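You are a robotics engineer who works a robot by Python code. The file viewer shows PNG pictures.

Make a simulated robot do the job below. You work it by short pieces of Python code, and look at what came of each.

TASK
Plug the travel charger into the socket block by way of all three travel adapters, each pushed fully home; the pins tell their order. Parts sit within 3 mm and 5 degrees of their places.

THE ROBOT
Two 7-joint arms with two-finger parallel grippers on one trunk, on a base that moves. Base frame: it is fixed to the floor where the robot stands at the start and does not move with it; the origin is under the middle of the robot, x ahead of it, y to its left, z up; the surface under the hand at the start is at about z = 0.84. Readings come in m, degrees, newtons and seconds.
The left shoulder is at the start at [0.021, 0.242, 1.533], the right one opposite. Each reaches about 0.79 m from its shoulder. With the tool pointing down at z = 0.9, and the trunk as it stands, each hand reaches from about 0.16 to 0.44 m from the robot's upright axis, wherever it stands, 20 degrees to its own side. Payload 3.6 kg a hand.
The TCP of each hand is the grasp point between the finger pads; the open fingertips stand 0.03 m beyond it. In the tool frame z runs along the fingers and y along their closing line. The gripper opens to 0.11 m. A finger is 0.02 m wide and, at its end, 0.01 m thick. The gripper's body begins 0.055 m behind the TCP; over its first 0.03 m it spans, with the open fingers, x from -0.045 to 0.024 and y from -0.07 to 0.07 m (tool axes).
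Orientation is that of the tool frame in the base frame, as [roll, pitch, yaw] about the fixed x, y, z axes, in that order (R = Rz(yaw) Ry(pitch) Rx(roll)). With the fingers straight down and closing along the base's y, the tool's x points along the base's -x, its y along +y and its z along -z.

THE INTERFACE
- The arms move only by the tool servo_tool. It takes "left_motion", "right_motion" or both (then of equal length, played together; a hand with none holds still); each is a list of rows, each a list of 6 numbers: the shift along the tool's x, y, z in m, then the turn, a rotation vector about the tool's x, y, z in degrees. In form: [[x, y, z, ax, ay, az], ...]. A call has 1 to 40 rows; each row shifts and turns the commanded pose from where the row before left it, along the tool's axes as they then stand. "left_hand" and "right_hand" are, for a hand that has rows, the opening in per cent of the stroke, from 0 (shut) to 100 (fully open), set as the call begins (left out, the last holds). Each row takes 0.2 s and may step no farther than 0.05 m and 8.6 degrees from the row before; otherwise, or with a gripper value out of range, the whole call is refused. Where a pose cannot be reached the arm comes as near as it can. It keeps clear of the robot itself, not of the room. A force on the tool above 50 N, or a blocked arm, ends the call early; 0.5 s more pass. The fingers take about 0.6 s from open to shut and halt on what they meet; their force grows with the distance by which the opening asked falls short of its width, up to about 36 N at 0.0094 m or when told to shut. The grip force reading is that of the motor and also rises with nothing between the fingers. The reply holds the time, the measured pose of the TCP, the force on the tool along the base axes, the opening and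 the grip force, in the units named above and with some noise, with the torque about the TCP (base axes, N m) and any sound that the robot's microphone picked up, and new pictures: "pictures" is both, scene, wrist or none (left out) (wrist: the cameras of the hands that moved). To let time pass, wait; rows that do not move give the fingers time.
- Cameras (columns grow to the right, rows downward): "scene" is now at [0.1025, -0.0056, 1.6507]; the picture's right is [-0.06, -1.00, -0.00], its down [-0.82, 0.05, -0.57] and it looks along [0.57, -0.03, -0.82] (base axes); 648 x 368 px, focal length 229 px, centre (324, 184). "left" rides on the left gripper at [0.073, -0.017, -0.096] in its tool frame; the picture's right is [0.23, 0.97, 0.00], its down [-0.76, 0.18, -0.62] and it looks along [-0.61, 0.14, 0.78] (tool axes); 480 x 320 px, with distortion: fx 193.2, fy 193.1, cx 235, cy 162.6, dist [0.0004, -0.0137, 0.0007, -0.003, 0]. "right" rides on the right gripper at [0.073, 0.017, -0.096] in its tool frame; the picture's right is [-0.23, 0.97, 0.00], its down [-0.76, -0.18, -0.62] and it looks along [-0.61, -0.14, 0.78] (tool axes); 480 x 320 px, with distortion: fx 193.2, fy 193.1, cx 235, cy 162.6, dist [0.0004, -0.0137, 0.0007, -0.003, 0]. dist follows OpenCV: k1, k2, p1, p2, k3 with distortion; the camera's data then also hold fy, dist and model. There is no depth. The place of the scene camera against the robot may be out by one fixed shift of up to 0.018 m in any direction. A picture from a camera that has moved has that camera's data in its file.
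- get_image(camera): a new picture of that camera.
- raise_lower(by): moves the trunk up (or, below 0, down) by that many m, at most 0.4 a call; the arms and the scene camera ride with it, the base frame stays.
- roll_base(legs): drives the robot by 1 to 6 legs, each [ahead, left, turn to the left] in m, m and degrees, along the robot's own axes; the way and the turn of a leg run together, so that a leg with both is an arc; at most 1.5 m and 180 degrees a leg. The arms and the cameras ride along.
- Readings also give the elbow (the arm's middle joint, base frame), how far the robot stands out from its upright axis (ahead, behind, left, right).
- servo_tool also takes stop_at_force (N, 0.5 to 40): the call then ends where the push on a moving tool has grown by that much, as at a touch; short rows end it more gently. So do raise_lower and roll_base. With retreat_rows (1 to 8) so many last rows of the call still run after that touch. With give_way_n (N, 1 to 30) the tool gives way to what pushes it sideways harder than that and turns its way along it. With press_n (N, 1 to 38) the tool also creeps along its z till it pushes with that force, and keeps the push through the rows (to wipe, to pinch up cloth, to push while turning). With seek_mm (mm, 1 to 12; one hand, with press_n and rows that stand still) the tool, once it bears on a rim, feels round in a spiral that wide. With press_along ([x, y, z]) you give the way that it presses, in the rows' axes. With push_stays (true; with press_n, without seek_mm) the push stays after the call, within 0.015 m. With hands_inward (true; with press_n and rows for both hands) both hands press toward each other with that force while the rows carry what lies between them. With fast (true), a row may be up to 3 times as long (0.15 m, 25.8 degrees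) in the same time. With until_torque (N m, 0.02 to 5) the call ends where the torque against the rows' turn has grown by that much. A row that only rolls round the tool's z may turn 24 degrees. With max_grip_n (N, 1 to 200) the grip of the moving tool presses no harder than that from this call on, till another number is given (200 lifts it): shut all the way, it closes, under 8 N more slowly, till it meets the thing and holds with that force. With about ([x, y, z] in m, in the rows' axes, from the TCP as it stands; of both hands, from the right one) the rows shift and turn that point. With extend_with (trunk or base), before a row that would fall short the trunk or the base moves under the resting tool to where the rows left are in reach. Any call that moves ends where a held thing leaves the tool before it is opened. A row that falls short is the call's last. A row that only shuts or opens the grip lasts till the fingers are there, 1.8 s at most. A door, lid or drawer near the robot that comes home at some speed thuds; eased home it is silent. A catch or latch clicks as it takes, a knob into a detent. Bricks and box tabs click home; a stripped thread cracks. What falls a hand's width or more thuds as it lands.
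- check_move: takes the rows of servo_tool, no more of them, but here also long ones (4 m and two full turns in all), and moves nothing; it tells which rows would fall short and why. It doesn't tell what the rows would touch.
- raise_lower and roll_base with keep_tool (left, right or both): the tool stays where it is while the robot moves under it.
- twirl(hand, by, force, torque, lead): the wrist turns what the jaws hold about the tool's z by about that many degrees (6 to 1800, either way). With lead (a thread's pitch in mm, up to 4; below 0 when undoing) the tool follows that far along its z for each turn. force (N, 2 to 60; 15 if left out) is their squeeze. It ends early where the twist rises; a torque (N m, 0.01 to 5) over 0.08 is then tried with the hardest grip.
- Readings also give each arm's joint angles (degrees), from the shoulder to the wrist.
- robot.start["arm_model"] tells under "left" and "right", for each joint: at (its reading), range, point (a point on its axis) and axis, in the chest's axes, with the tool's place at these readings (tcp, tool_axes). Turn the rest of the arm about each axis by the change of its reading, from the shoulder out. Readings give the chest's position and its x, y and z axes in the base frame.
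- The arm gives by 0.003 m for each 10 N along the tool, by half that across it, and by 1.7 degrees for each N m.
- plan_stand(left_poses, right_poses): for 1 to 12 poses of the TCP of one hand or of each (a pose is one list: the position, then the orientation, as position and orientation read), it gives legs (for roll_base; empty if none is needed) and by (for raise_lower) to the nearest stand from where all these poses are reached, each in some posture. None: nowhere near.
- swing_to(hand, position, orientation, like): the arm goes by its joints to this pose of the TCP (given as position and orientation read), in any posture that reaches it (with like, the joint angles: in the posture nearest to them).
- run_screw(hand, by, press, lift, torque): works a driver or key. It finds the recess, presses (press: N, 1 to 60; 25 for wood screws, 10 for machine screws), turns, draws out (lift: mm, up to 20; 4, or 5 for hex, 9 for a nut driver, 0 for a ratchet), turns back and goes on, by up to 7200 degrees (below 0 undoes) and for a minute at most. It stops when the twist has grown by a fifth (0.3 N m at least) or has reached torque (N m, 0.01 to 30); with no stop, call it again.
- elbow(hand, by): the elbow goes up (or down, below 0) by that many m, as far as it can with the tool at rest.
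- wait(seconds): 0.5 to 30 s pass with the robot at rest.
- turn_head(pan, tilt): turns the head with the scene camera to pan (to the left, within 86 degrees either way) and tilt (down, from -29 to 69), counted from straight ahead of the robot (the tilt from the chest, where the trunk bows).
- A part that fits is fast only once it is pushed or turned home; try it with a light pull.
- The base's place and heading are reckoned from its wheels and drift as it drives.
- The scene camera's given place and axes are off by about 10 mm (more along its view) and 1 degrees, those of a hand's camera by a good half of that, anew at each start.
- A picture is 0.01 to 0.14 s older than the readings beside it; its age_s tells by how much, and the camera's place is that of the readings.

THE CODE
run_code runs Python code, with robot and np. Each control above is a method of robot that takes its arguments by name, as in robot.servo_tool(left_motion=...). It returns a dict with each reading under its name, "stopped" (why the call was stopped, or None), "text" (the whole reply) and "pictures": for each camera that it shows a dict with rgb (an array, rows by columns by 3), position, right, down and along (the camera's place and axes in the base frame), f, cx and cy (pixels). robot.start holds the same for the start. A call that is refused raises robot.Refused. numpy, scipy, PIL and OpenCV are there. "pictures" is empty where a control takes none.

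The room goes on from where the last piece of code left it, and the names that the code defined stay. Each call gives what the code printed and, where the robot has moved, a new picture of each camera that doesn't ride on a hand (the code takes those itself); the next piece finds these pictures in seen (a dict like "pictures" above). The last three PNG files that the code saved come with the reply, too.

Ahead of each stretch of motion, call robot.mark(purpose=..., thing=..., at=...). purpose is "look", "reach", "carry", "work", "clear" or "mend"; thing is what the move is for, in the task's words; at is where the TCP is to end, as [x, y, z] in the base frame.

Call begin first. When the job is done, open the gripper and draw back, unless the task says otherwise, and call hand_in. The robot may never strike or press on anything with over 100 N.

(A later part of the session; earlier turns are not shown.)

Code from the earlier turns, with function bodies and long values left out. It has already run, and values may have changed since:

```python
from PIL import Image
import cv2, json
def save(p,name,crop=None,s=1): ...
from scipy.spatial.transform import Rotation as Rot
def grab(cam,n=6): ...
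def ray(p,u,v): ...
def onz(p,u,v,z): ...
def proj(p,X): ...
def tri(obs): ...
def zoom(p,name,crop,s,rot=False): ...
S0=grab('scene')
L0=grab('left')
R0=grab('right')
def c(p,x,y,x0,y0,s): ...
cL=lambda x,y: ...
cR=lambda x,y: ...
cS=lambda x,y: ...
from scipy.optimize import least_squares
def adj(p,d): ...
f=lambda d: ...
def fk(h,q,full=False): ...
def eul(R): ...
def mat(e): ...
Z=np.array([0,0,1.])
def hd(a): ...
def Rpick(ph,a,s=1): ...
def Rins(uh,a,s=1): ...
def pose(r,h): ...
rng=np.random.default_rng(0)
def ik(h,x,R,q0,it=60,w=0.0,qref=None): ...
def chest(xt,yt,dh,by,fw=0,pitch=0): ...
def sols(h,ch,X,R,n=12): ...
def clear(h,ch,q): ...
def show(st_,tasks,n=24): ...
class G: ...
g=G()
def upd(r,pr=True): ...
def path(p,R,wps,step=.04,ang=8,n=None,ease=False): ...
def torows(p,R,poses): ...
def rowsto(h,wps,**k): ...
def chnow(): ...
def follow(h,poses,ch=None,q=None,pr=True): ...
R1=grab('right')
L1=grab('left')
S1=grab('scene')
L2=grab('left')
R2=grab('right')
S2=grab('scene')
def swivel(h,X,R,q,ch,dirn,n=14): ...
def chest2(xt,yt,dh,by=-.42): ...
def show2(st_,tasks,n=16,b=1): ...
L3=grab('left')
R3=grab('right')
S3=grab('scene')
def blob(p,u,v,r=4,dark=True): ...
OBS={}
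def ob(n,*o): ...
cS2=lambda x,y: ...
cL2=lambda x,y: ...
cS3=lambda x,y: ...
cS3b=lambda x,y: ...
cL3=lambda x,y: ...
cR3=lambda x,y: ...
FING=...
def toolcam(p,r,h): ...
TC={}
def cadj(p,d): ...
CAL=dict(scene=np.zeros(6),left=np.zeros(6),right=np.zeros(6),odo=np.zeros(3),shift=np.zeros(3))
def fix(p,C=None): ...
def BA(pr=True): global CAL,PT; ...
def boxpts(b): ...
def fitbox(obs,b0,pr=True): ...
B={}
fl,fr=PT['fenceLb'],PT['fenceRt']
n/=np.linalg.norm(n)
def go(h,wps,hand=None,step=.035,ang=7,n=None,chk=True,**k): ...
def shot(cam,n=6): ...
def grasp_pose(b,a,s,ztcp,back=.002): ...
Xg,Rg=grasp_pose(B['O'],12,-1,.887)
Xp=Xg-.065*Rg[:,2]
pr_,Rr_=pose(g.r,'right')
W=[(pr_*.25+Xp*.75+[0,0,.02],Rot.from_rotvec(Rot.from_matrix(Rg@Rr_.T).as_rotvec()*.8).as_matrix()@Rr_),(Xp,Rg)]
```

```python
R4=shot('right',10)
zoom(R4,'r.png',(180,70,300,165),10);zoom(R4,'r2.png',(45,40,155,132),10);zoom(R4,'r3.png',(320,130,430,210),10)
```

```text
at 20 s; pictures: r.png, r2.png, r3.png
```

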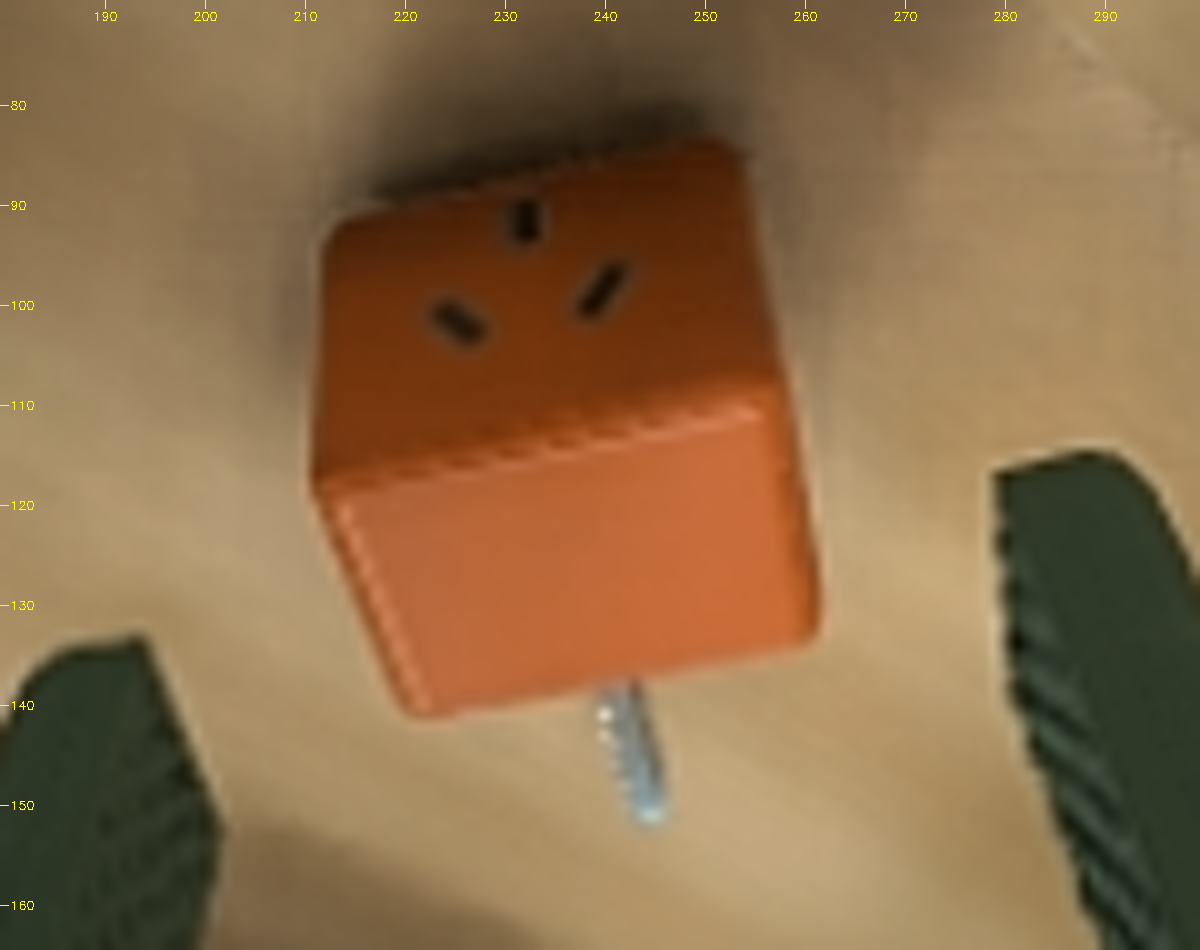

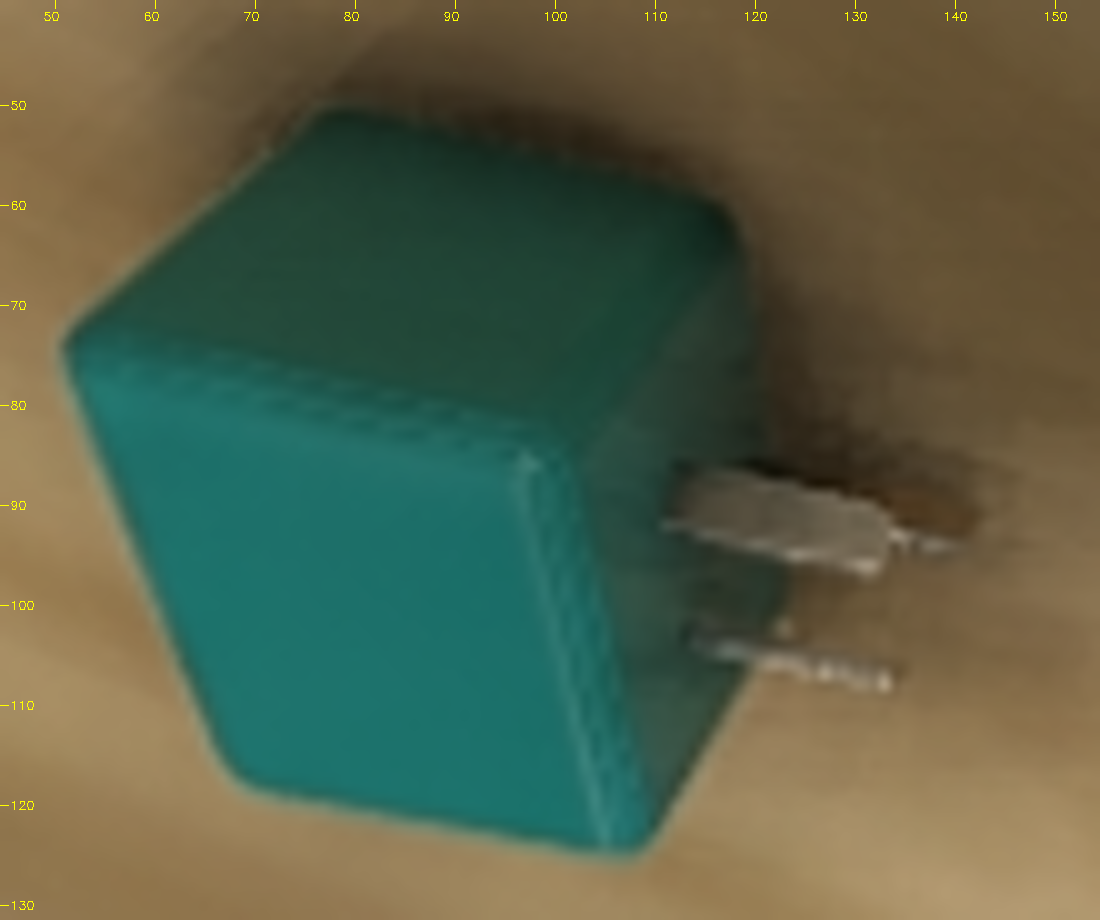

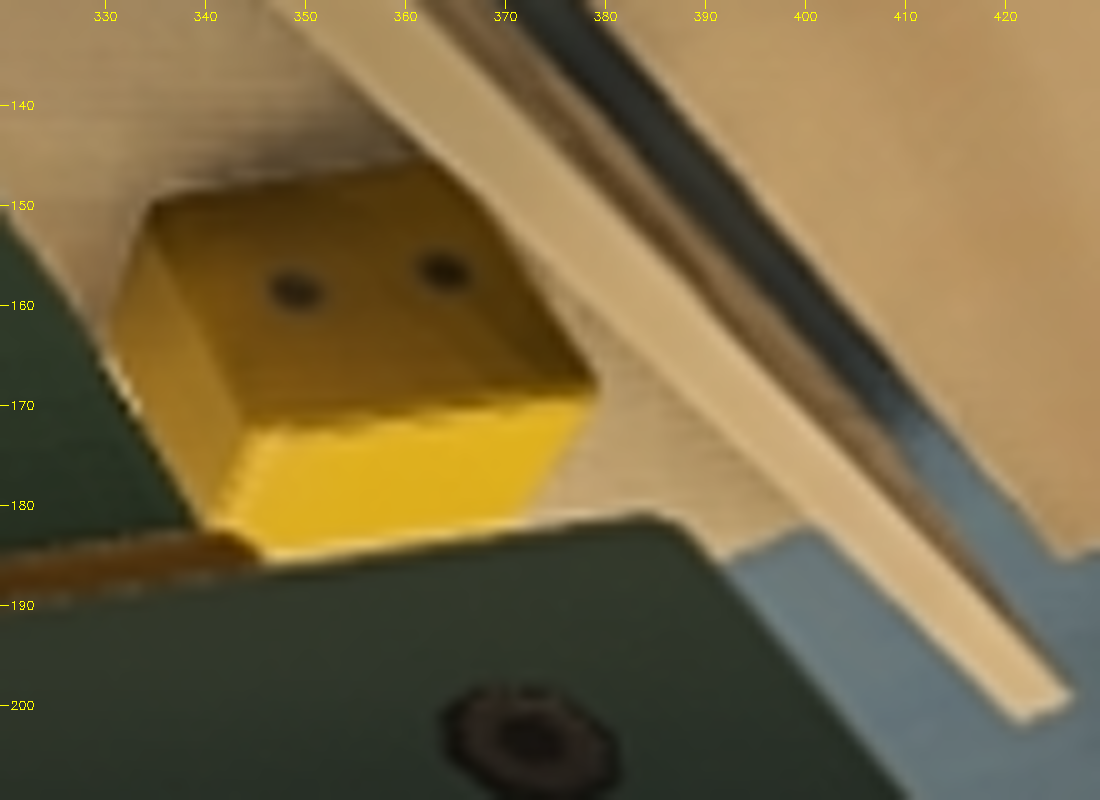

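```python
cR4=lambda x,y:c(R4,x,y,180,70,10);cR4b=lambda x,y:c(R4,x,y,45,40,10);cR4c=lambda x,y:c(R4,x,y,320,130,10)
def overlay(p,name,crop,s,boxes=(),pts=()):
    zoom(p,name,crop,s);im=np.array(Image.open(name));q=fix(p)
    f=lambda X:tuple(int(round(t)) for t in (proj(q,X)[0]-crop[:2]+.5)*s-.5)
    for o in boxes:
        for a in o:
            for b in o:
                if a<b and sum(x!=y for x,y in zip(a,b))==1:cv2.line(im,f(o[a]),f(o[b]),(255,255,255),1)
    for X in pts:cv2.circle(im,f(X),4,(0,255,255),1)
    Image.fromarray(im).save(name)
overlay(R4,'r.png',(40,40,400,200),3.5,[boxpts(B[k]) for k in 'OTY'])
b=fitbox([('brb',cR4(325,220)),('blb',cR4(745,132)),('brt',cR4(308,488)),('blt',cR4(786,388)),('frt',cR4(405,724)),('flt',cR4(826,646))],B['O'])
q=fix(R4)
print([onz(q,*cR4(*x)[1:],.8915) for x in[(308,488),(786,388),(826,646),(405,724)]])
print([onz(q,*cR4(*x)[1:],.8505) for x in[(325,220),(745,132)]]);print(boxpts(B['O']))
qq=cadj(TC['right'],CAL['right'])
for X,uv in[([.0098,-.0333,.03],(146,633)),([-.0098,-.0333,.03],(224,828)),([.0098,.0333,.03],(992,472))]:print(proj(qq,np.array(X))[0]-cR4(*uv)[1:])
```

```text
[   0.7438   -0.1386    0.82   -139.4435    0.0361    0.0506    0.0505] [ 0.1  0.2 -0.5 -0.1  0.1 -0.2  0.3  0.1 -0.2  0.   0.1  0. ]
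[array([ 0.7565, -0.1022,  0.8915]), array([ 0.7853, -0.1353,  0.8915]), array([ 0.7615, -0.1559,  0.8915]), array([ 0.7329, -0.1227,  0.8915])]
[array([ 0.7586, -0.1013,  0.8505]), array([ 0.7868, -0.135 ,  0.8505])]
{'flt': array([ 0.7647, -0.1542,  0.8913]), 'flb': array([ 0.7647, -0.1542,  0.8503]), 'frt': array([ 0.7366, -0.1215,  0.8913]), 'frb': array([ 0.7366, -0.1215,  0.8503]), 'blt': array([ 0.7896, -0.1328,  0.8913]), 'blb': array([ 0.7896, -0.1328,  0.8503]), 'brt': array([ 0.7616, -0.1001,  0.8913]), 'brb': array([ 0.7616, -0.1001,  0.8503])}
[-0.2132  0.3769]
[-0.091   0.5134]
[0.0713 0.1747]
at 20 s; pictures: r.png
```

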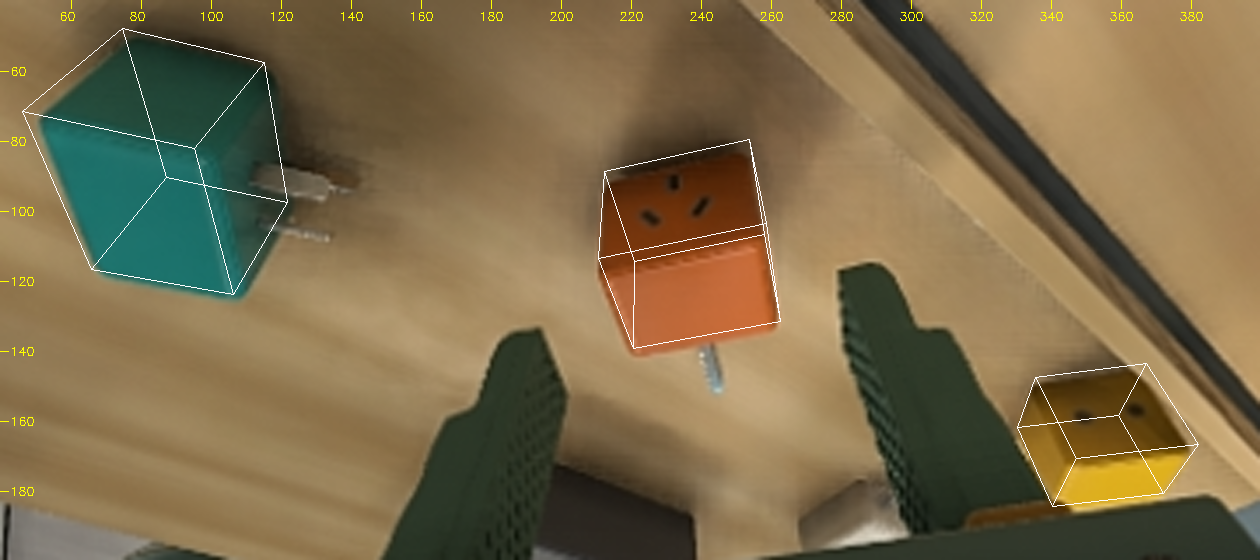

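```python
from scipy.ndimage import map_coordinates
from scipy.spatial import ConvexHull
SG=np.array([[a,b,c_] for a in(-1,1) for b in(-1,1) for c_ in(-1,1)],float)
sph=rng.normal(size=(150,3));sph/=np.linalg.norm(sph,axis=1)[:,None]
def bpose(b):
    p=hd(b[3]);return np.array([b[0],b[1],b[2]+b[6]/2]),np.stack([p,np.cross(Z,p),Z],1),np.array(b[4:7])
def inner(cen,R,dim,r): return cen+(SG*(dim/2-r))@R.T
def iscol(k,rgb):
    h,s,v=cv2.cvtColor(np.uint8([[np.clip(rgb,0,255)]]),cv2.COLOR_RGB2HSV)[0,0].astype(float)
    if k=='O':return h<15 and s>150
    if k=='Y':return 15<=h<32 and s>175
    if k=='T':return 62<h<98 and s>80 and v>45
    if k=='C':return s<75 and v>110
def camN(p,uv,nrm):
    t=np.array([-nrm[1],nrm[0]]);I=dict(p,position=np.zeros(3),right=np.eye(3)[0],down=np.eye(3)[1],along=np.eye(3)[2])
    a,b,o=ray(I,*(uv-t*.5)),ray(I,*(uv+t*.5)),ray(I,*(uv+nrm));N=np.cross(a,b);N/=np.linalg.norm(N)
    return N*np.sign(N@o)
def edges(p,k,cen,R,dim,r=.002,w=4,q=None,sp=1.5):
    q=q or fix(p);X=(inner(cen,R,dim,r)[:,None]+r*sph[None]).reshape(-1,3)
    if ((X-q['position'])@q['along']).min()<.03:return []
    uv=proj(q,X);H=uv[ConvexHull(uv).vertices];H=np.vstack([H,H[:1]]);L=np.r_[0,np.cumsum(np.linalg.norm(np.diff(H,axis=0),axis=1))]
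    im=p['rgb'].astype(float);out=[];ts=np.arange(-w,w+.01,.25);mid=H.mean(0)
    for s in np.arange(0,L[-1],sp):
        i=np.searchsorted(L,s,'right')-1
        if L[i+1]-L[i]<3 or s-L[i]<.7 or L[i+1]-s<.7:continue
        t=(H[i+1]-H[i])/(L[i+1]-L[i]);x=H[i]+t*(s-L[i]);n=np.array([t[1],-t[0]]);n*=np.sign(n@(x-mid))
        P_=x+ts[:,None]*n
        if P_.min()<1 or P_[:,0].max()>im.shape[1]-2 or P_[:,1].max()>im.shape[0]-2:continue
        pr=np.stack([map_coordinates(im[...,ch],[P_[:,1],P_[:,0]],order=1) for ch in range(3)],1)
        if not iscol(k,pr[:3].mean(0)) or iscol(k,pr[-3:].mean(0)):continue
        o=pr[-3:].mean(0)
        if o[1]>=o[0] and o.mean()<110 and o[1]>o[2]+3:continue   # the gripper's green
        ins=[iscol(k,v) for v in pr];j=ins.index(False) if False in ins else len(ins)
        gd=np.linalg.norm(pr[4:]-pr[:-4],axis=1);tt=ts[2:-2];gd=gd*(np.abs(tt-ts[min(j,len(ts)-1)])<1.6)
        if gd.max()<16:continue
        m=np.argmax(gd);wg=np.clip(gd-.6*gd.max(),0,None)*(np.abs(tt-tt[m])<1.3);e=x+n*(wg@tt)/wg.sum()
        out.append(np.r_[e,camN(p,e,n)])
    return np.array(out)
def eres(q,E,cen,R,dim,r):
    A=np.stack([q['right'],q['down'],q['along']],1);N=E[:,2:]@A.T
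    return ((N@(inner(cen,R,dim,r)-q['position']).T).max(1)+r)/np.linalg.norm(cen-q['position'])*q['f']
FING['right']+=[([.01,-.032,.03],cR4(146,633)[1:]),([-.01,-.032,.03],cR4(224,828)[1:]),([.01,.032,.03],cR4(992,472)[1:])]
ob('fenceRt',cR4c(1022,727))
VIEWS=[(p,k) for p in(S2,S3,L0,L2,L3,R0,R4) for k in 'OYT']+[(p,'C') for p in(S3,S2,R3,R0)]
GEO=dict(zb=.8505,L=.032,W=.042,r=.002,Lc=.046,Wc=.042,Hc=.024,rc=.003)
def mkbox(k,xyh,G_): return np.r_[xyh[0],xyh[1],G_['zb'],xyh[2],([G_['Lc'],G_['Wc'],G_['Hc']] if k=='C' else [G_['L'],G_['W'],G_['W']])]
def BA2(w=4,pr=True):
    global CAL,PT,B,GEO,ED
    ED=[(p,k,edges(p,k,*bpose(B[k]),w=w if p['cam']!='scene' else min(w,3))) for p,k in VIEWS];ED=[e for e in ED if len(e[2])>5]
    names=list(OBS);X0=[tri([(fix(p),u,v) for p,u,v in OBS[n]])[0] for n in names];gk=list(GEO)
    def un(x):
        G_=dict(zip(gk,x[27:35]));return dict(scene=x[:6],left=x[6:12],right=x[12:18],odo=x[18:21],shift=x[21:24],tip=x[24:27]),G_,{k:mkbox(k,x[35+3*i:38+3*i]*[1,1,100],G_) for i,k in enumerate('OYTC')},x[47:].reshape(-1,3)
    def f(x,pr=False):
        C,G_,B_,X=un(x);e=[];cache={}
        def fx(p):
            if id(p) not in cache:cache[id(p)]=fix(p,C)
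            return cache[id(p)]
        for n,Xi in zip(names,X):
            ee=np.ravel([proj(fx(p),Xi)[0]-[u,v] for p,u,v in OBS[n]])
            if pr:print(n,Xi,np.round(ee,1))
            e.append(ee/.4)
        for p,k,E in ED:
            ee=eres(fx(p),E,*bpose(B_[k]),G_['rc' if k=='C' else 'r']);e.append(ee/.4*min(1,np.sqrt(10/len(ee))))
            if pr:print(p['cam'],k,len(ee),round(ee.mean(),2),round(ee.std(),2),end=' | ')
        for h in FING:
            q=cadj(TC[h],C[h])
            ee=np.concatenate([proj(q,np.array(X_)+[np.sign(X_[0])*C['tip'][0],np.sign(X_[1])*C['tip'][1],C['tip'][2]])[0]-uv for X_,uv in FING[h]]);e.append(ee/.5)
            if pr:print('\n',h,'fingers',np.round(ee,1))
        e+=[C['scene']/[.01,.01,.015,.015,.015,.015],C['left']/([.004]*3+[.008]*3),C['right']/([.004]*3+[.008]*3),C['odo']/[.004,.004,.008],C['shift']/.01,C['tip']/[.0005,.0005,.001],[(G_['r']-.002)/.001,(G_['rc']-.003)/.001]]
        return np.concatenate(e)
    x0=np.r_[CAL['scene'],CAL['left'],CAL['right'],CAL['odo'],CAL['shift'],CAL['tip'],list(GEO.values()),np.ravel([[B[k][0],B[k][1],B[k][3]/100] for k in 'OYTC']),np.ravel(X0)]
    s=least_squares(f,x0,loss='soft_l1',f_scale=1.5,x_scale=.01,max_nfev=25)
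    f(s.x,pr);CAL,GEO,B,X=un(s.x);PT=dict(zip(names,X))
    if pr:print(CAL,'\n',{k:round(v,4) for k,v in GEO.items()},'\n',B)
BA2(6,False);BA2(3)
def showE(p,name,crop,s,ks='OTY'):
    overlay(p,name,crop,s,[boxpts(B[k]) for k in ks]);im=np.array(Image.open(name))
    for pp,k,E in ED:
        if pp is p:
            for e in E:cv2.circle(im,tuple(int(t) for t in (e[:2]-crop[:2]+.5)*s),1,(0,0,255),-1)
    Image.fromarray(im).save(name)
showE(R4,'r.png',(40,40,400,200),4);showE(S3,'s.png',(268,92,440,170),8,'OTYC');showE(L3,'l.png',(50,0,290,75),6)
```

```text
E [ 0.5698 -0.1692  0.8982] [-0.5 -0.2  0.3  0.1 -0.1 -0.1  0.  -0.2  0.  -0.3 -0.  -0.  -0.  -0.2]
Hn [ 0.5628 -0.1455  0.8985] [ 0.4  0.1  0.1  0.   0.2 -0.3  0.2 -0.3  0.2 -0.1  0.1  0. ]
Hf [ 0.5847 -0.1495  0.8983] [ 0.3  0.  -0.1 -0.   0.2 -0.3 -0.1 -0.3  0.  -0.1  0.  -0.1]
usb [ 0.624  -0.2836  0.8638] [-0.1  0.3  0.   0.   0.1  0.4  0.1  0.1 -0.2  0. ]
bR [ 0.3917 -0.4167  0.8479] [ 0.   0.3 -0.1 -0.4 -0.1  0.9  0.9 -0.2 -1.2 -0.2  0.9 -0.1 -0.7 -0.3]
bL [0.4975 0.1539 0.8461] [ 0.1 -0.2 -0.2  0.4 -0.2  0.   0.1  0.5]
lab_tl [ 0.8332 -0.1014  0.8886] [ 0.1 -0.1  0.2  0.1 -0.2  0.4  0.2 -0.1  0.2 -0.2]
lab_tr [ 0.7934 -0.298   0.8899] [ 0.   0.1  0.1 -0.1 -0.   0.  -0.   0.1  0.1 -0.1]
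lab_bl [ 0.8289 -0.1012  0.8631] [-0.4 -0.2  0.2 -0.2  0.2 -0.3 -0.3  0.1  0.1 -0.2]
fenceLb [0.8665 0.0873 0.8494] [ 0.4  0.3 -0.3  0.2 -0.  -0.3]
fenceLt [0.8725 0.0867 0.8938] [ 0.6 -0.1 -0.1 -0.1 -0.3  0.2]
fenceRt [ 0.7589 -0.4835  0.8969] [ 0.2 -1.1 -0.3  0.   0.   0.6 -0.2  0.4  0.1 -0. ]
scene O 38 -0.04 0.65 | scene Y 32 -0.05 0.48 | scene T 38 0.08 0.33 | scene O 42 -0.14 0.78 | scene Y 41 0.15 0.58 | scene T 43 0.08 0.3 | left O 20 -0.14 0.55 | left Y 14 0.12 0.65 | left T 32 0.25 0.39 | left O 31 -0.56 0.75 | left Y 35 -0.29 0.48 | left T 41 0.05 0.34 | left O 36 -0.13 0.71 | left Y 64 -0.2 0.39 | left T 47 0.28 0.29 | right Y 18 0.28 0.91 | right T 40 -0.04 0.19 | right O 98 0.09 0.62 | right Y 69 -0.16 0.54 | right T 80 0.07 0.19 | scene C 36 0.11 0.66 | scene C 31 0.28 0.78 | right C 71 -0.14 0.45 | right C 35 0.11 0.65 | 
 right fingers [ 0.8  0.3  0.4  0.5 -0.1  0.1 -0.1 -1.   0.   0.5  0.1  0.5  0.3  0.3]

 left fingers [ 0.5 -0.7  0.5  0.   0.3 -0.3  1.   0.7]
{'scene': array([ 0.0071,  0.0095, -0.0233, -0.0147,  0.0097,  0.0014]), 'left': array([ 0.0022,  0.    ,  0.001 ,  0.0108, -0.0087, -0.0077]), 'right': array([-0.0024, -0.0008, -0.0087, -0.0085,  0.0017, -0.0142]), 'odo': array([-0.0007,  0.0024, -0.0019]), 'shift': array([-0.0066,  0.0002,  0.0015]), 'tip': array([-0.0002,  0.0015,  0.0015])} 
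 {'zb': np.float64(0.8511), 'L': np.float64(0.0323), 'W': np.float64(0.0432), 'r': np.float64(0.003), 'Lc': np.float64(0.042), 'Wc': np.float64(0.0391), 'Hc': np.float64(0.0313), 'rc': np.float64(0.0032)} 
 {'O': array([   0.7618,   -0.1266,    0.8511, -140.755 ,    0.0323,    0.0432,    0.0432]), 'Y': array([   0.7562,   -0.3162,    0.8511, -143.4218,    0.0323,    0.0432,    0.0432]), 'T': array([  0.7275,  -0.0026,   0.8511, -78.5573,   0.0323,   0.0432,   0.0432]), 'C': array([ 0.6458, -0.2857,  0.8511, -5.6129,  0.042 ,  0.0391,  0.0313])}
at 20 s; pictures: r.png, s.png, l.png
```

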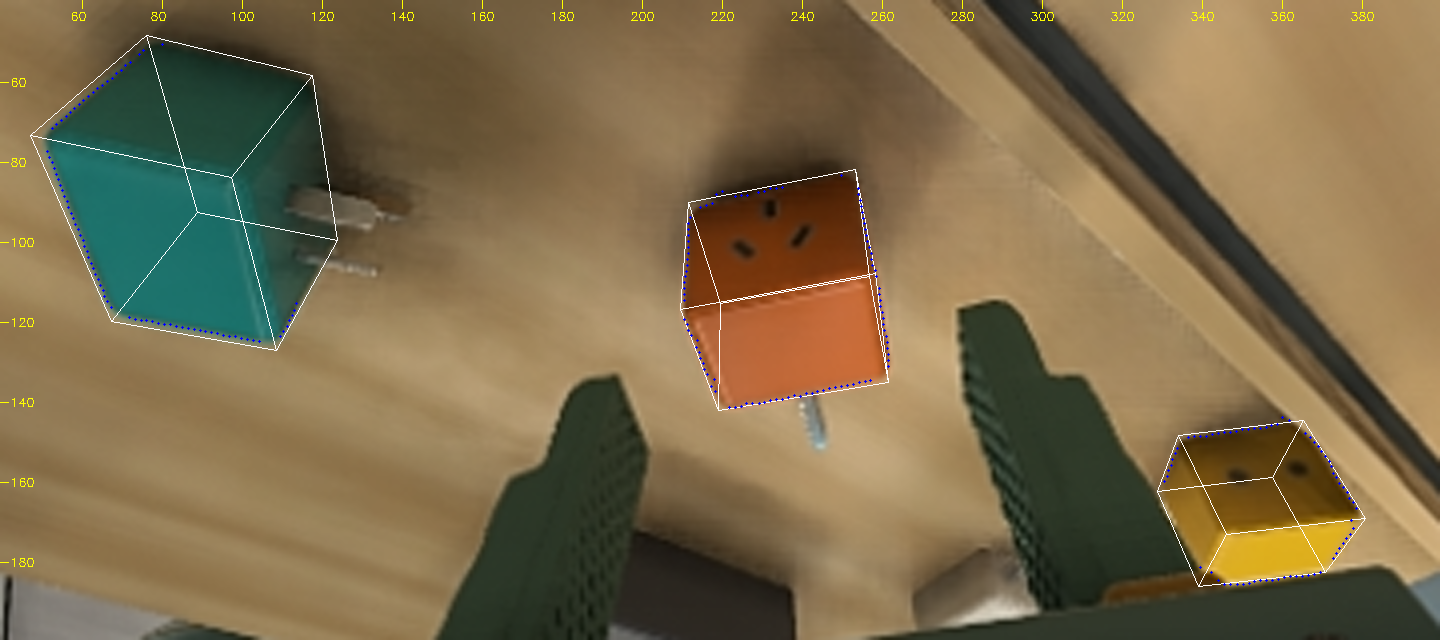

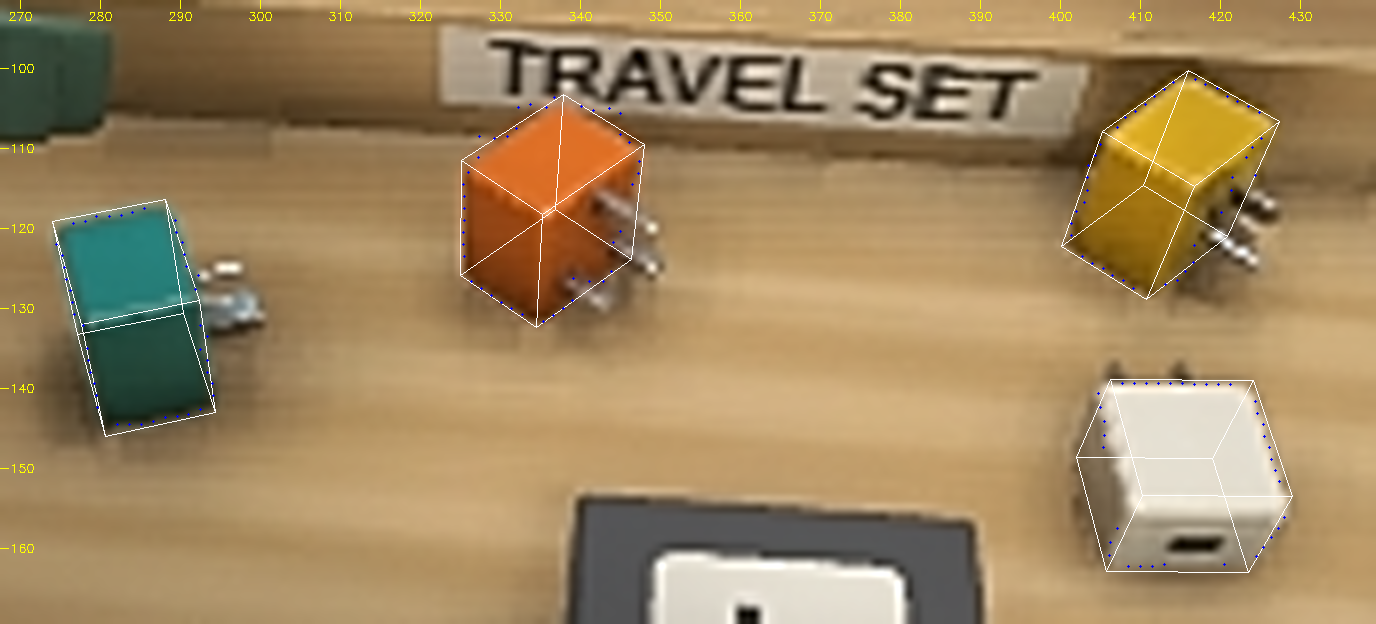

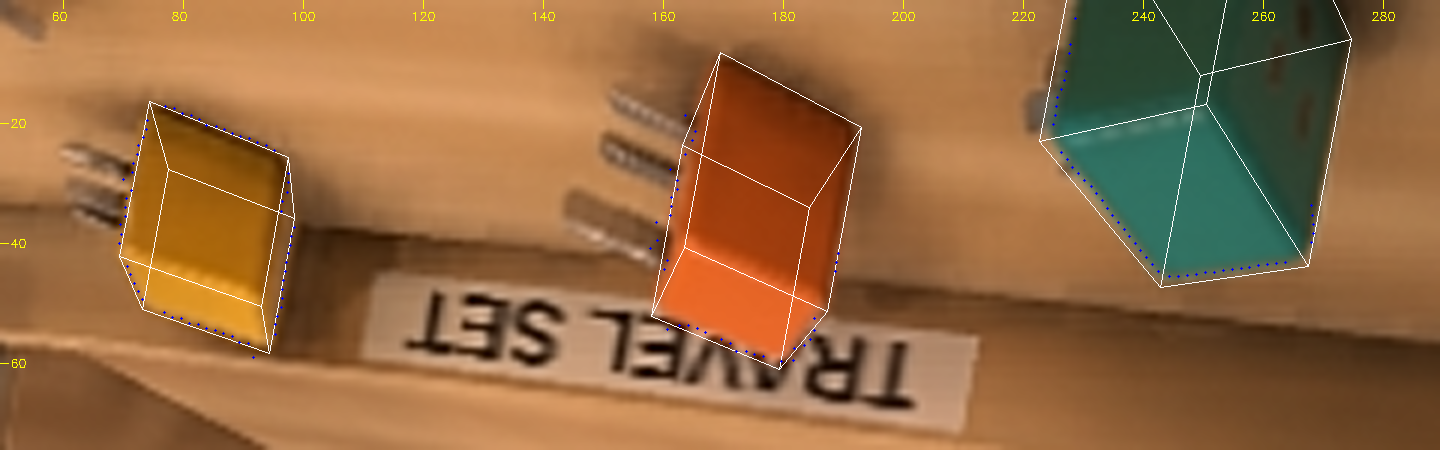

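```python
B['O'][3]=-140.0;B['O'][:2]=[.7613,-.1270]
Xg,Rg=grasp_pose(B['O'],12,-1,.888);print(Xg)
robot.mark(purpose='reach',thing='orange travel adapter',at=list(Xg))
go('right',[(Xg-.012*Rg[:,2],Rg),(Xg,Rg)],step=.02)
R5=shot('right');save(R5,'r.png',s=2.5)
def meas(h,n=8):
    rs=[robot.get_image(camera=h) for i in range(n)]
    ps=[r['pictures'][h] for r in rs];A=np.mean([np.stack([p['right'],p['down'],p['along']],1) for p in ps],0)
    T=TC[h];R=Rot.from_matrix(A@np.stack([T['right'],T['down'],T['along']],1).T).as_matrix()
    return np.mean([p['position'] for p in ps],0)-R@T['position'],R
x,R=meas('right');print(x,eul(R),x-Xg)
print(robot.get_image(camera='right').keys())
```

```text
[ 0.7653 -0.1236  0.888 ]
t 21.4 stopped: None
right [0.7649, -0.1239, 0.8841] [-180.0, 11.5, 40.5] F [1.1, -0.2, 0.2] T [-0.01, 0.02, 0.03] w 0.0641 0.0 q [100.8, 0.5, -94.8, 43.0, -128.5, 119.4, -40.6] el [0.5581, -0.2631, 1.0935]
[ 0.766  -0.1251  0.8847] [179.9669  11.5984  40.4763] [ 0.0007 -0.0014 -0.0033]
dict_keys(['stopped', 'text', 'taken', 'pictures'])
at 21 s; pictures: scene, r.png
```

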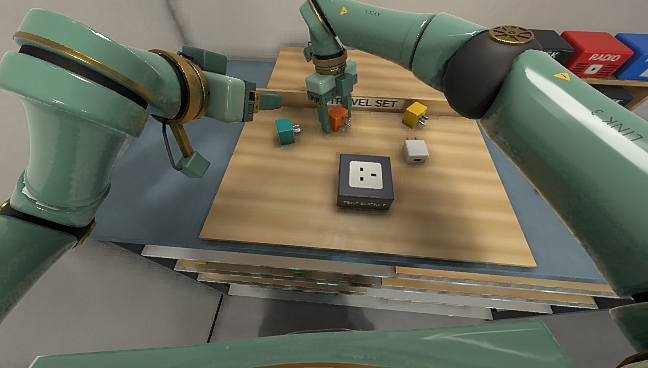

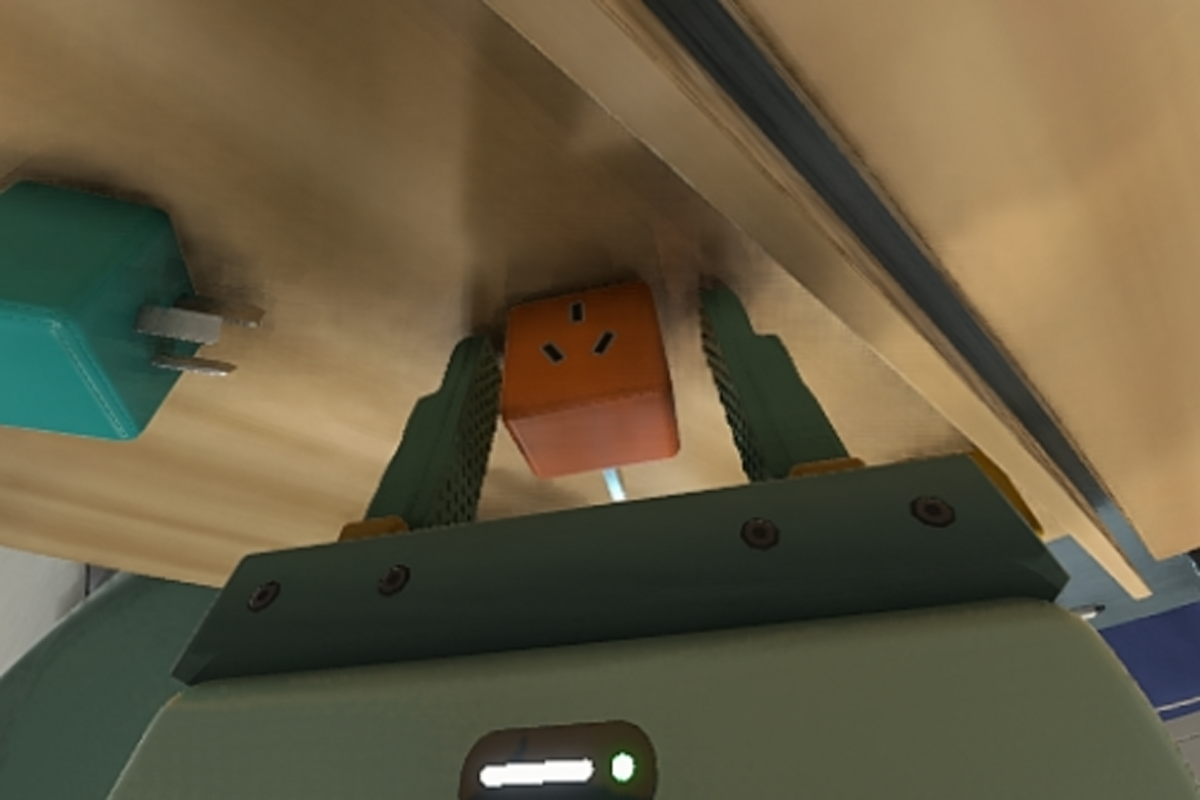

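```python
ps=[robot.get_image(camera='right')['pictures']['right'] for i in range(6)]
print(np.array([np.r_[p['position'],p['along']] for p in ps]))
print(toolcam(R5,g.r,'right')['position'])
zoom(R5,'r.png',(180,100,300,205),9)
cR5=lambda x,y:c(R5,x,y,180,100,9)
ob('oE',blob(R5,230.4,124.6,6),blob(*cR4(526,220),4))
ob('oA',blob(R5,220.7,140.7,6),blob(*cR4(457,323),5))
ob('oB',blob(R5,241,136.8,6),blob(*cR4(601,290),5))
VIEWS+=[(R5,'O'),(R5,'T')]
BA2(3)
cen,Ro,dim=bpose(B['O'])
for n in('oE','oA','oB'):print(n,Ro.T@(PT[n]-cen))
showE(R5,'r2.png',(0,60,300,205),4.5,'OT')
```

```text
[[ 0.8461 -0.079   0.9641 -0.6631 -0.3807 -0.6445]
 [ 0.8461 -0.079   0.9641 -0.6631 -0.3807 -0.6445]
 [ 0.8461 -0.079   0.9641 -0.6631 -0.3807 -0.6445]
 [ 0.8461 -0.079   0.9641 -0.6631 -0.3807 -0.6445]
 [ 0.8461 -0.079   0.9641 -0.6631 -0.3807 -0.6445]
 [ 0.8461 -0.079   0.9641 -0.6631 -0.3807 -0.6445]]
[ 0.0731  0.0186 -0.0965]
E [ 0.5696 -0.1691  0.8985] [-0.4 -0.3  0.3  0.  -0.1 -0.1  0.  -0.3  0.  -0.2 -0.  -0.   0.  -0.2]
Hn [ 0.5625 -0.1454  0.8988] [ 0.5  0.   0.1  0.   0.2 -0.4  0.2 -0.3  0.2 -0.1  0.1  0. ]
Hf [ 0.5845 -0.1493  0.8986] [ 0.4  0.  -0.1 -0.   0.1 -0.4 -0.1 -0.2  0.  -0.   0.1 -0.1]
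usb [ 0.6238 -0.2836  0.864 ] [-0.2  0.2 -0.   0.   0.1  0.4  0.   0.1 -0.2  0. ]
bR [ 0.3912 -0.4167  0.848 ] [ 0.1  0.3 -0.1 -0.6 -0.   0.9  0.9 -0.3 -1.3 -0.2  0.9 -0.2 -0.7 -0.3]
bL [0.4976 0.1544 0.846 ] [ 0.  -0.2 -0.1  0.4 -0.2 -0.   0.2  0.5]
lab_tl [ 0.8334 -0.1013  0.8889] [ 0.1 -0.1  0.2  0.1 -0.2  0.4  0.2 -0.1  0.1 -0.1]
lab_tr [ 0.7936 -0.2982  0.8901] [-0.   0.1  0.  -0.1  0.  -0.  -0.   0.1  0.  -0.1]
lab_bl [ 0.8291 -0.1011  0.8634] [-0.4 -0.2  0.2 -0.2  0.2 -0.4 -0.3  0.1  0.1 -0.2]
fenceLb [0.8666 0.0876 0.8498] [ 0.3  0.3 -0.4  0.2  0.  -0.3]
fenceLt [0.8725 0.087  0.8943] [ 0.6 -0.1 -0.1 -0.2 -0.2  0.2]
fenceRt [ 0.7589 -0.4834  0.8972] [ 0.1 -1.1 -0.3  0.   0.   0.6 -0.3  0.4  0.2 -0. ]
oE [ 0.7731 -0.116   0.8583] [ 0.3  0.  -0.4 -0. ]
oA [ 0.7688 -0.1109  0.8752] [ 0.2  0.  -0.3 -0. ]
oB [ 0.778  -0.1213  0.8753] [ 0.2 -0.  -0.3  0. ]
scene O 37 -0.13 0.6 | scene Y 32 -0.08 0.49 | scene T 38 0.18 0.43 | scene O 42 -0.17 0.7 | scene Y 43 0.17 0.6 | scene T 45 0.16 0.33 | left O 20 -0.18 0.61 | left Y 15 0.01 0.62 | left T 31 0.22 0.3 | left O 31 -0.66 0.73 | left Y 36 -0.21 0.39 | left T 44 0.09 0.29 | left O 32 -0.26 0.59 | left Y 64 -0.03 0.36 | left T 42 0.21 0.28 | right Y 20 0.11 0.63 | right T 43 -0.01 0.23 | right O 100 -0.01 0.51 | right Y 56 -0.04 0.43 | right T 82 0.06 0.24 | scene C 35 0.15 0.68 | scene C 33 0.3 0.77 | right C 73 -0.14 0.46 | right C 35 0.1 0.63 | right O 91 -0.1 0.53 | right T 60 0.15 0.18 | 
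 right fingers [ 0.7  0.2  0.2  0.4 -0.3  0.  -0.2 -1.1 -0.1  0.5  0.   0.4  0.2  0.2]

 left fingers [ 0.4 -0.6  0.4  0.1  0.2 -0.3  1.   0.6]
{'scene': array([ 0.007 ,  0.0096, -0.0237, -0.014 ,  0.0097,  0.0019]), 'left': array([ 0.0023,  0.0002,  0.0007,  0.0099, -0.0088, -0.0071]), 'right': array([-0.0022, -0.0003, -0.009 , -0.0081,  0.0012, -0.0146]), 'odo': array([-0.0011,  0.0025, -0.0017]), 'shift': array([-0.0069,  0.0003,  0.0016]), 'tip': array([-0.0002,  0.0014,  0.0008])} 
 {'zb': np.float64(0.851), 'L': np.float64(0.033), 'W': np.float64(0.0439), 'r': np.float64(0.0041), 'Lc': np.float64(0.0424), 'Wc': np.float64(0.0393), 'Hc': np.float64(0.0315), 'rc': np.float64(0.0034)} 
 {'O': array([   0.7617,   -0.1265,    0.851 , -138.6281,    0.033 ,    0.0439,    0.0439]), 'Y': array([   0.7562,   -0.3162,    0.851 , -141.7606,    0.033 ,    0.0439,    0.0439]), 'T': array([  0.7273,  -0.0024,   0.851 , -78.615 ,   0.033 ,   0.0439,   0.0439]), 'C': array([ 0.6458, -0.2857,  0.851 , -5.664 ,  0.0424,  0.0393,  0.0315])}
oE [-0.0154 -0.0004 -0.0146]
oA [-0.0156 -0.007   0.0023]
oB [-0.0157  0.0069  0.0023]
at 21 s; pictures: r.png, r2.png
```

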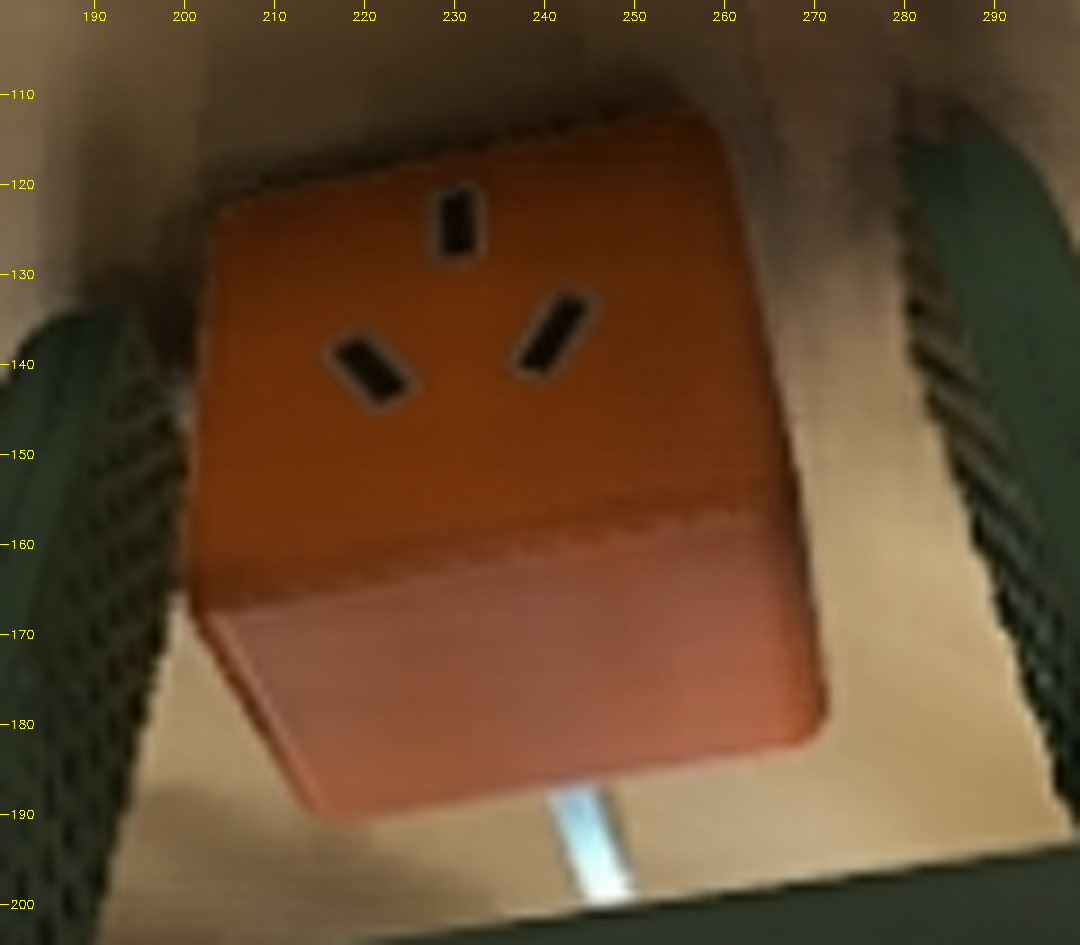

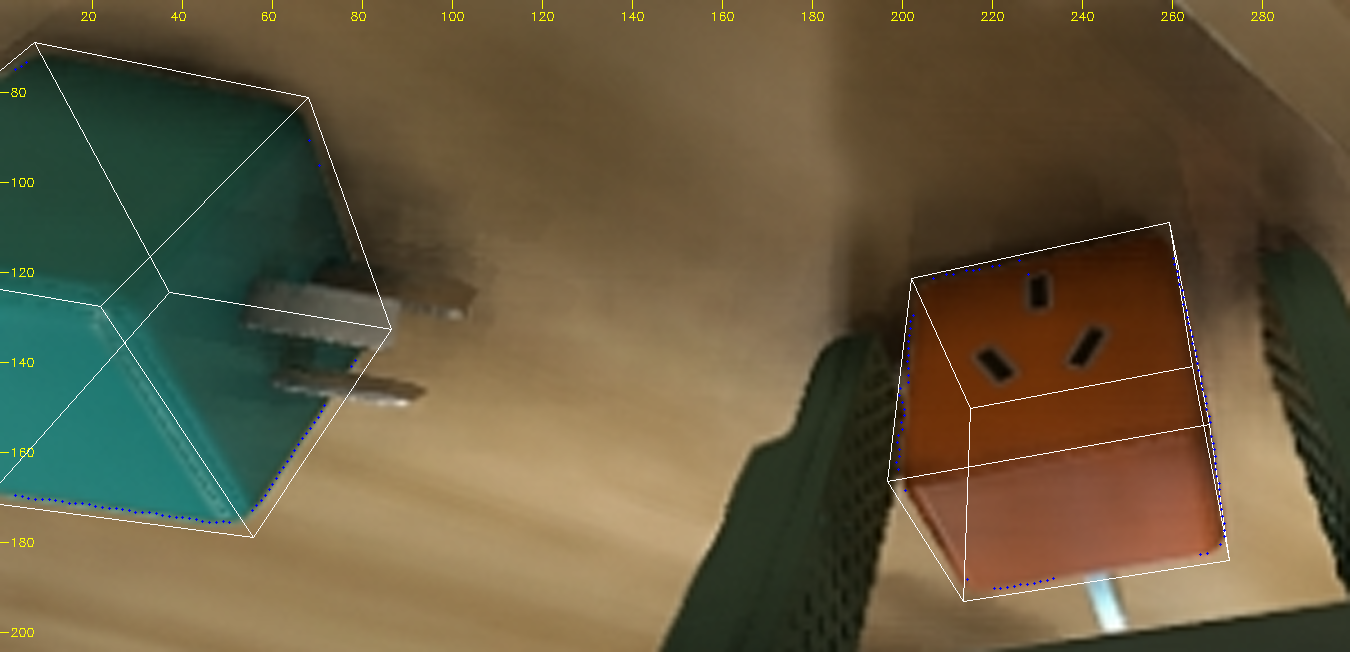

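```python
def rowsto(h,wps,**k):
    p,R=meas(h,1);return torows(p,R,path(p,R,wps,**k))
def p2t(p):
    h=p['cam'];A=np.stack([p['right'],p['down'],p['along']],1);T=TC[h];R=Rot.from_matrix(A@np.stack([T['right'],T['down'],T['along']],1).T).as_matrix()
    return p['position']-R@T['position'],R
print(p2t(R4)[0],eul(p2t(R4)[1]))
upd(robot.servo_tool(right_motion=[[0]*6],right_hand=0),'right')
R6=shot('right');S6=shot('scene');x6,Rr6=p2t(R6);print(x6,eul(Rr6))
zoom(R6,'r.png',(180,100,300,205),9)
print(blob(R6,230.4,124.6,6)[1:],blob(R6,220.7,140.7,6)[1:],blob(R6,241,136.8,6)[1:],[o[1:] for o in(OBS['oE'][0],OBS['oA'][0],OBS['oB'][0])])
# socket
E_,Hn,Hf=PT['E'],PT['Hn'],PT['Hf'];m=(Hn+Hf)/2
print('spacing',np.linalg.norm(Hn-Hf),np.linalg.norm(E_-m),'heading',np.degrees(np.arctan2(*(E_-m)[1::-1])),np.degrees(np.arctan2(*(Hf-Hn)[1::-1]))-90)
q=fix(S3);cs=np.array([onz(q,*cS3b(*x)[1:],.898) for x in[(91,556),(540,584),(577,970),(71,925)]]);print(cs,cs.mean(0),np.degrees(np.arctan2(*(cs[1]+cs[2]-cs[0]-cs[3])[1::-1])),np.degrees(np.arctan2(*(cs[0]+cs[1]-cs[2]-cs[3])[1::-1]))-90)
q=fix(R3);cs=np.array([onz(q,*cR3(*x)[1:],.8985) for x in[(200,252),(540,385),(596,480),(601,770),(540,789),(215,664),(155,590),(113,290)]]);print(cs);print([np.degrees(np.arctan2(*(cs[i+1]-cs[i])[1::-1])) for i in(0,2,4,6)])
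# orange pins
for nm,o in dict(earth_tip=[cR4(652,822),cL3(566,208),cS3(1064,374)],near_tip=[cL3(610,95),cS3(988,500)],far_tip=[cL3(601,145),cS3(1072,438)]).items():
    X,e=tri([(fix(p),u,v) for p,u,v in o]);print(nm,Ro.T@(X-cen),e)
```

```text
[ 0.7771 -0.1164  0.9505] [-179.8472   12.4215   40.3666]
t 22.7 stopped: None
right [0.7665, -0.1244, 0.8862] [-179.8, 11.7, 39.9] F [0.0, 0.6, 0.7] T [-0.02, 0.01, 0.01] w 0.0432 35.7 q [100.8, 0.3, -94.9, 42.4, -128.3, 119.6, -40.6] el [0.5563, -0.262, 1.0958]
[ 0.7667 -0.1254  0.8863] [-179.9028   11.7812   40.0622]
(np.float64(233.4266501989845), np.float64(123.1155482365857)) (np.float64(224.7323677581864), np.float64(140.84390743073047)) (np.float64(244.9302643573382), np.float64(137.51093892433911)) [(np.float64(229.85734523303583), np.float64(122.84827879303018)), (np.float64(220.73438339001254), np.float64(140.64139967782353)), (np.float64(241.0163562017265), np.float64(136.72557928214448))]
spacing 0.022304891943417563 0.022081475924477876 heading -100.25389525527606 -100.28415319529236
[[ 0.6276 -0.1145  0.898 ]
 [ 0.6102 -0.2115  0.898 ]
 [ 0.514  -0.1933  0.898 ]
 [ 0.5334 -0.0974  0.898 ]] [ 0.5713 -0.1542  0.898 ] -100.81183083539999 -100.50660366857468
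[[ 0.6054 -0.1421  0.8985]
 [ 0.599  -0.1837  0.8985]
 [ 0.5882 -0.1886  0.8985]
 [ 0.5439 -0.1802  0.8985]
 [ 0.5381 -0.1702  0.8985]
 [ 0.5464 -0.1261  0.8985]
 [ 0.5562 -0.1207  0.8985]
 [ 0.598  -0.1284  0.8985]]
[np.float64(-98.70959751684583), np.float64(169.33104104274483), np.float64(79.32062460482197), np.float64(-10.374813038931004)]
earth_tip [ 0.0399 -0.0009  0.0165] [array([-0.9, -1.5]), array([-1. ,  1.1]), array([0.1, 0.2])]
near_tip [ 0.0346 -0.0129 -0.0073] [array([-0.1, -0.2]), array([-0. , -0.1])]
far_tip [ 0.0346  0.0113 -0.0084] [array([-0.1, -0.2]), array([-0. , -0.1])]
at 23 s; pictures: scene, r.png
```

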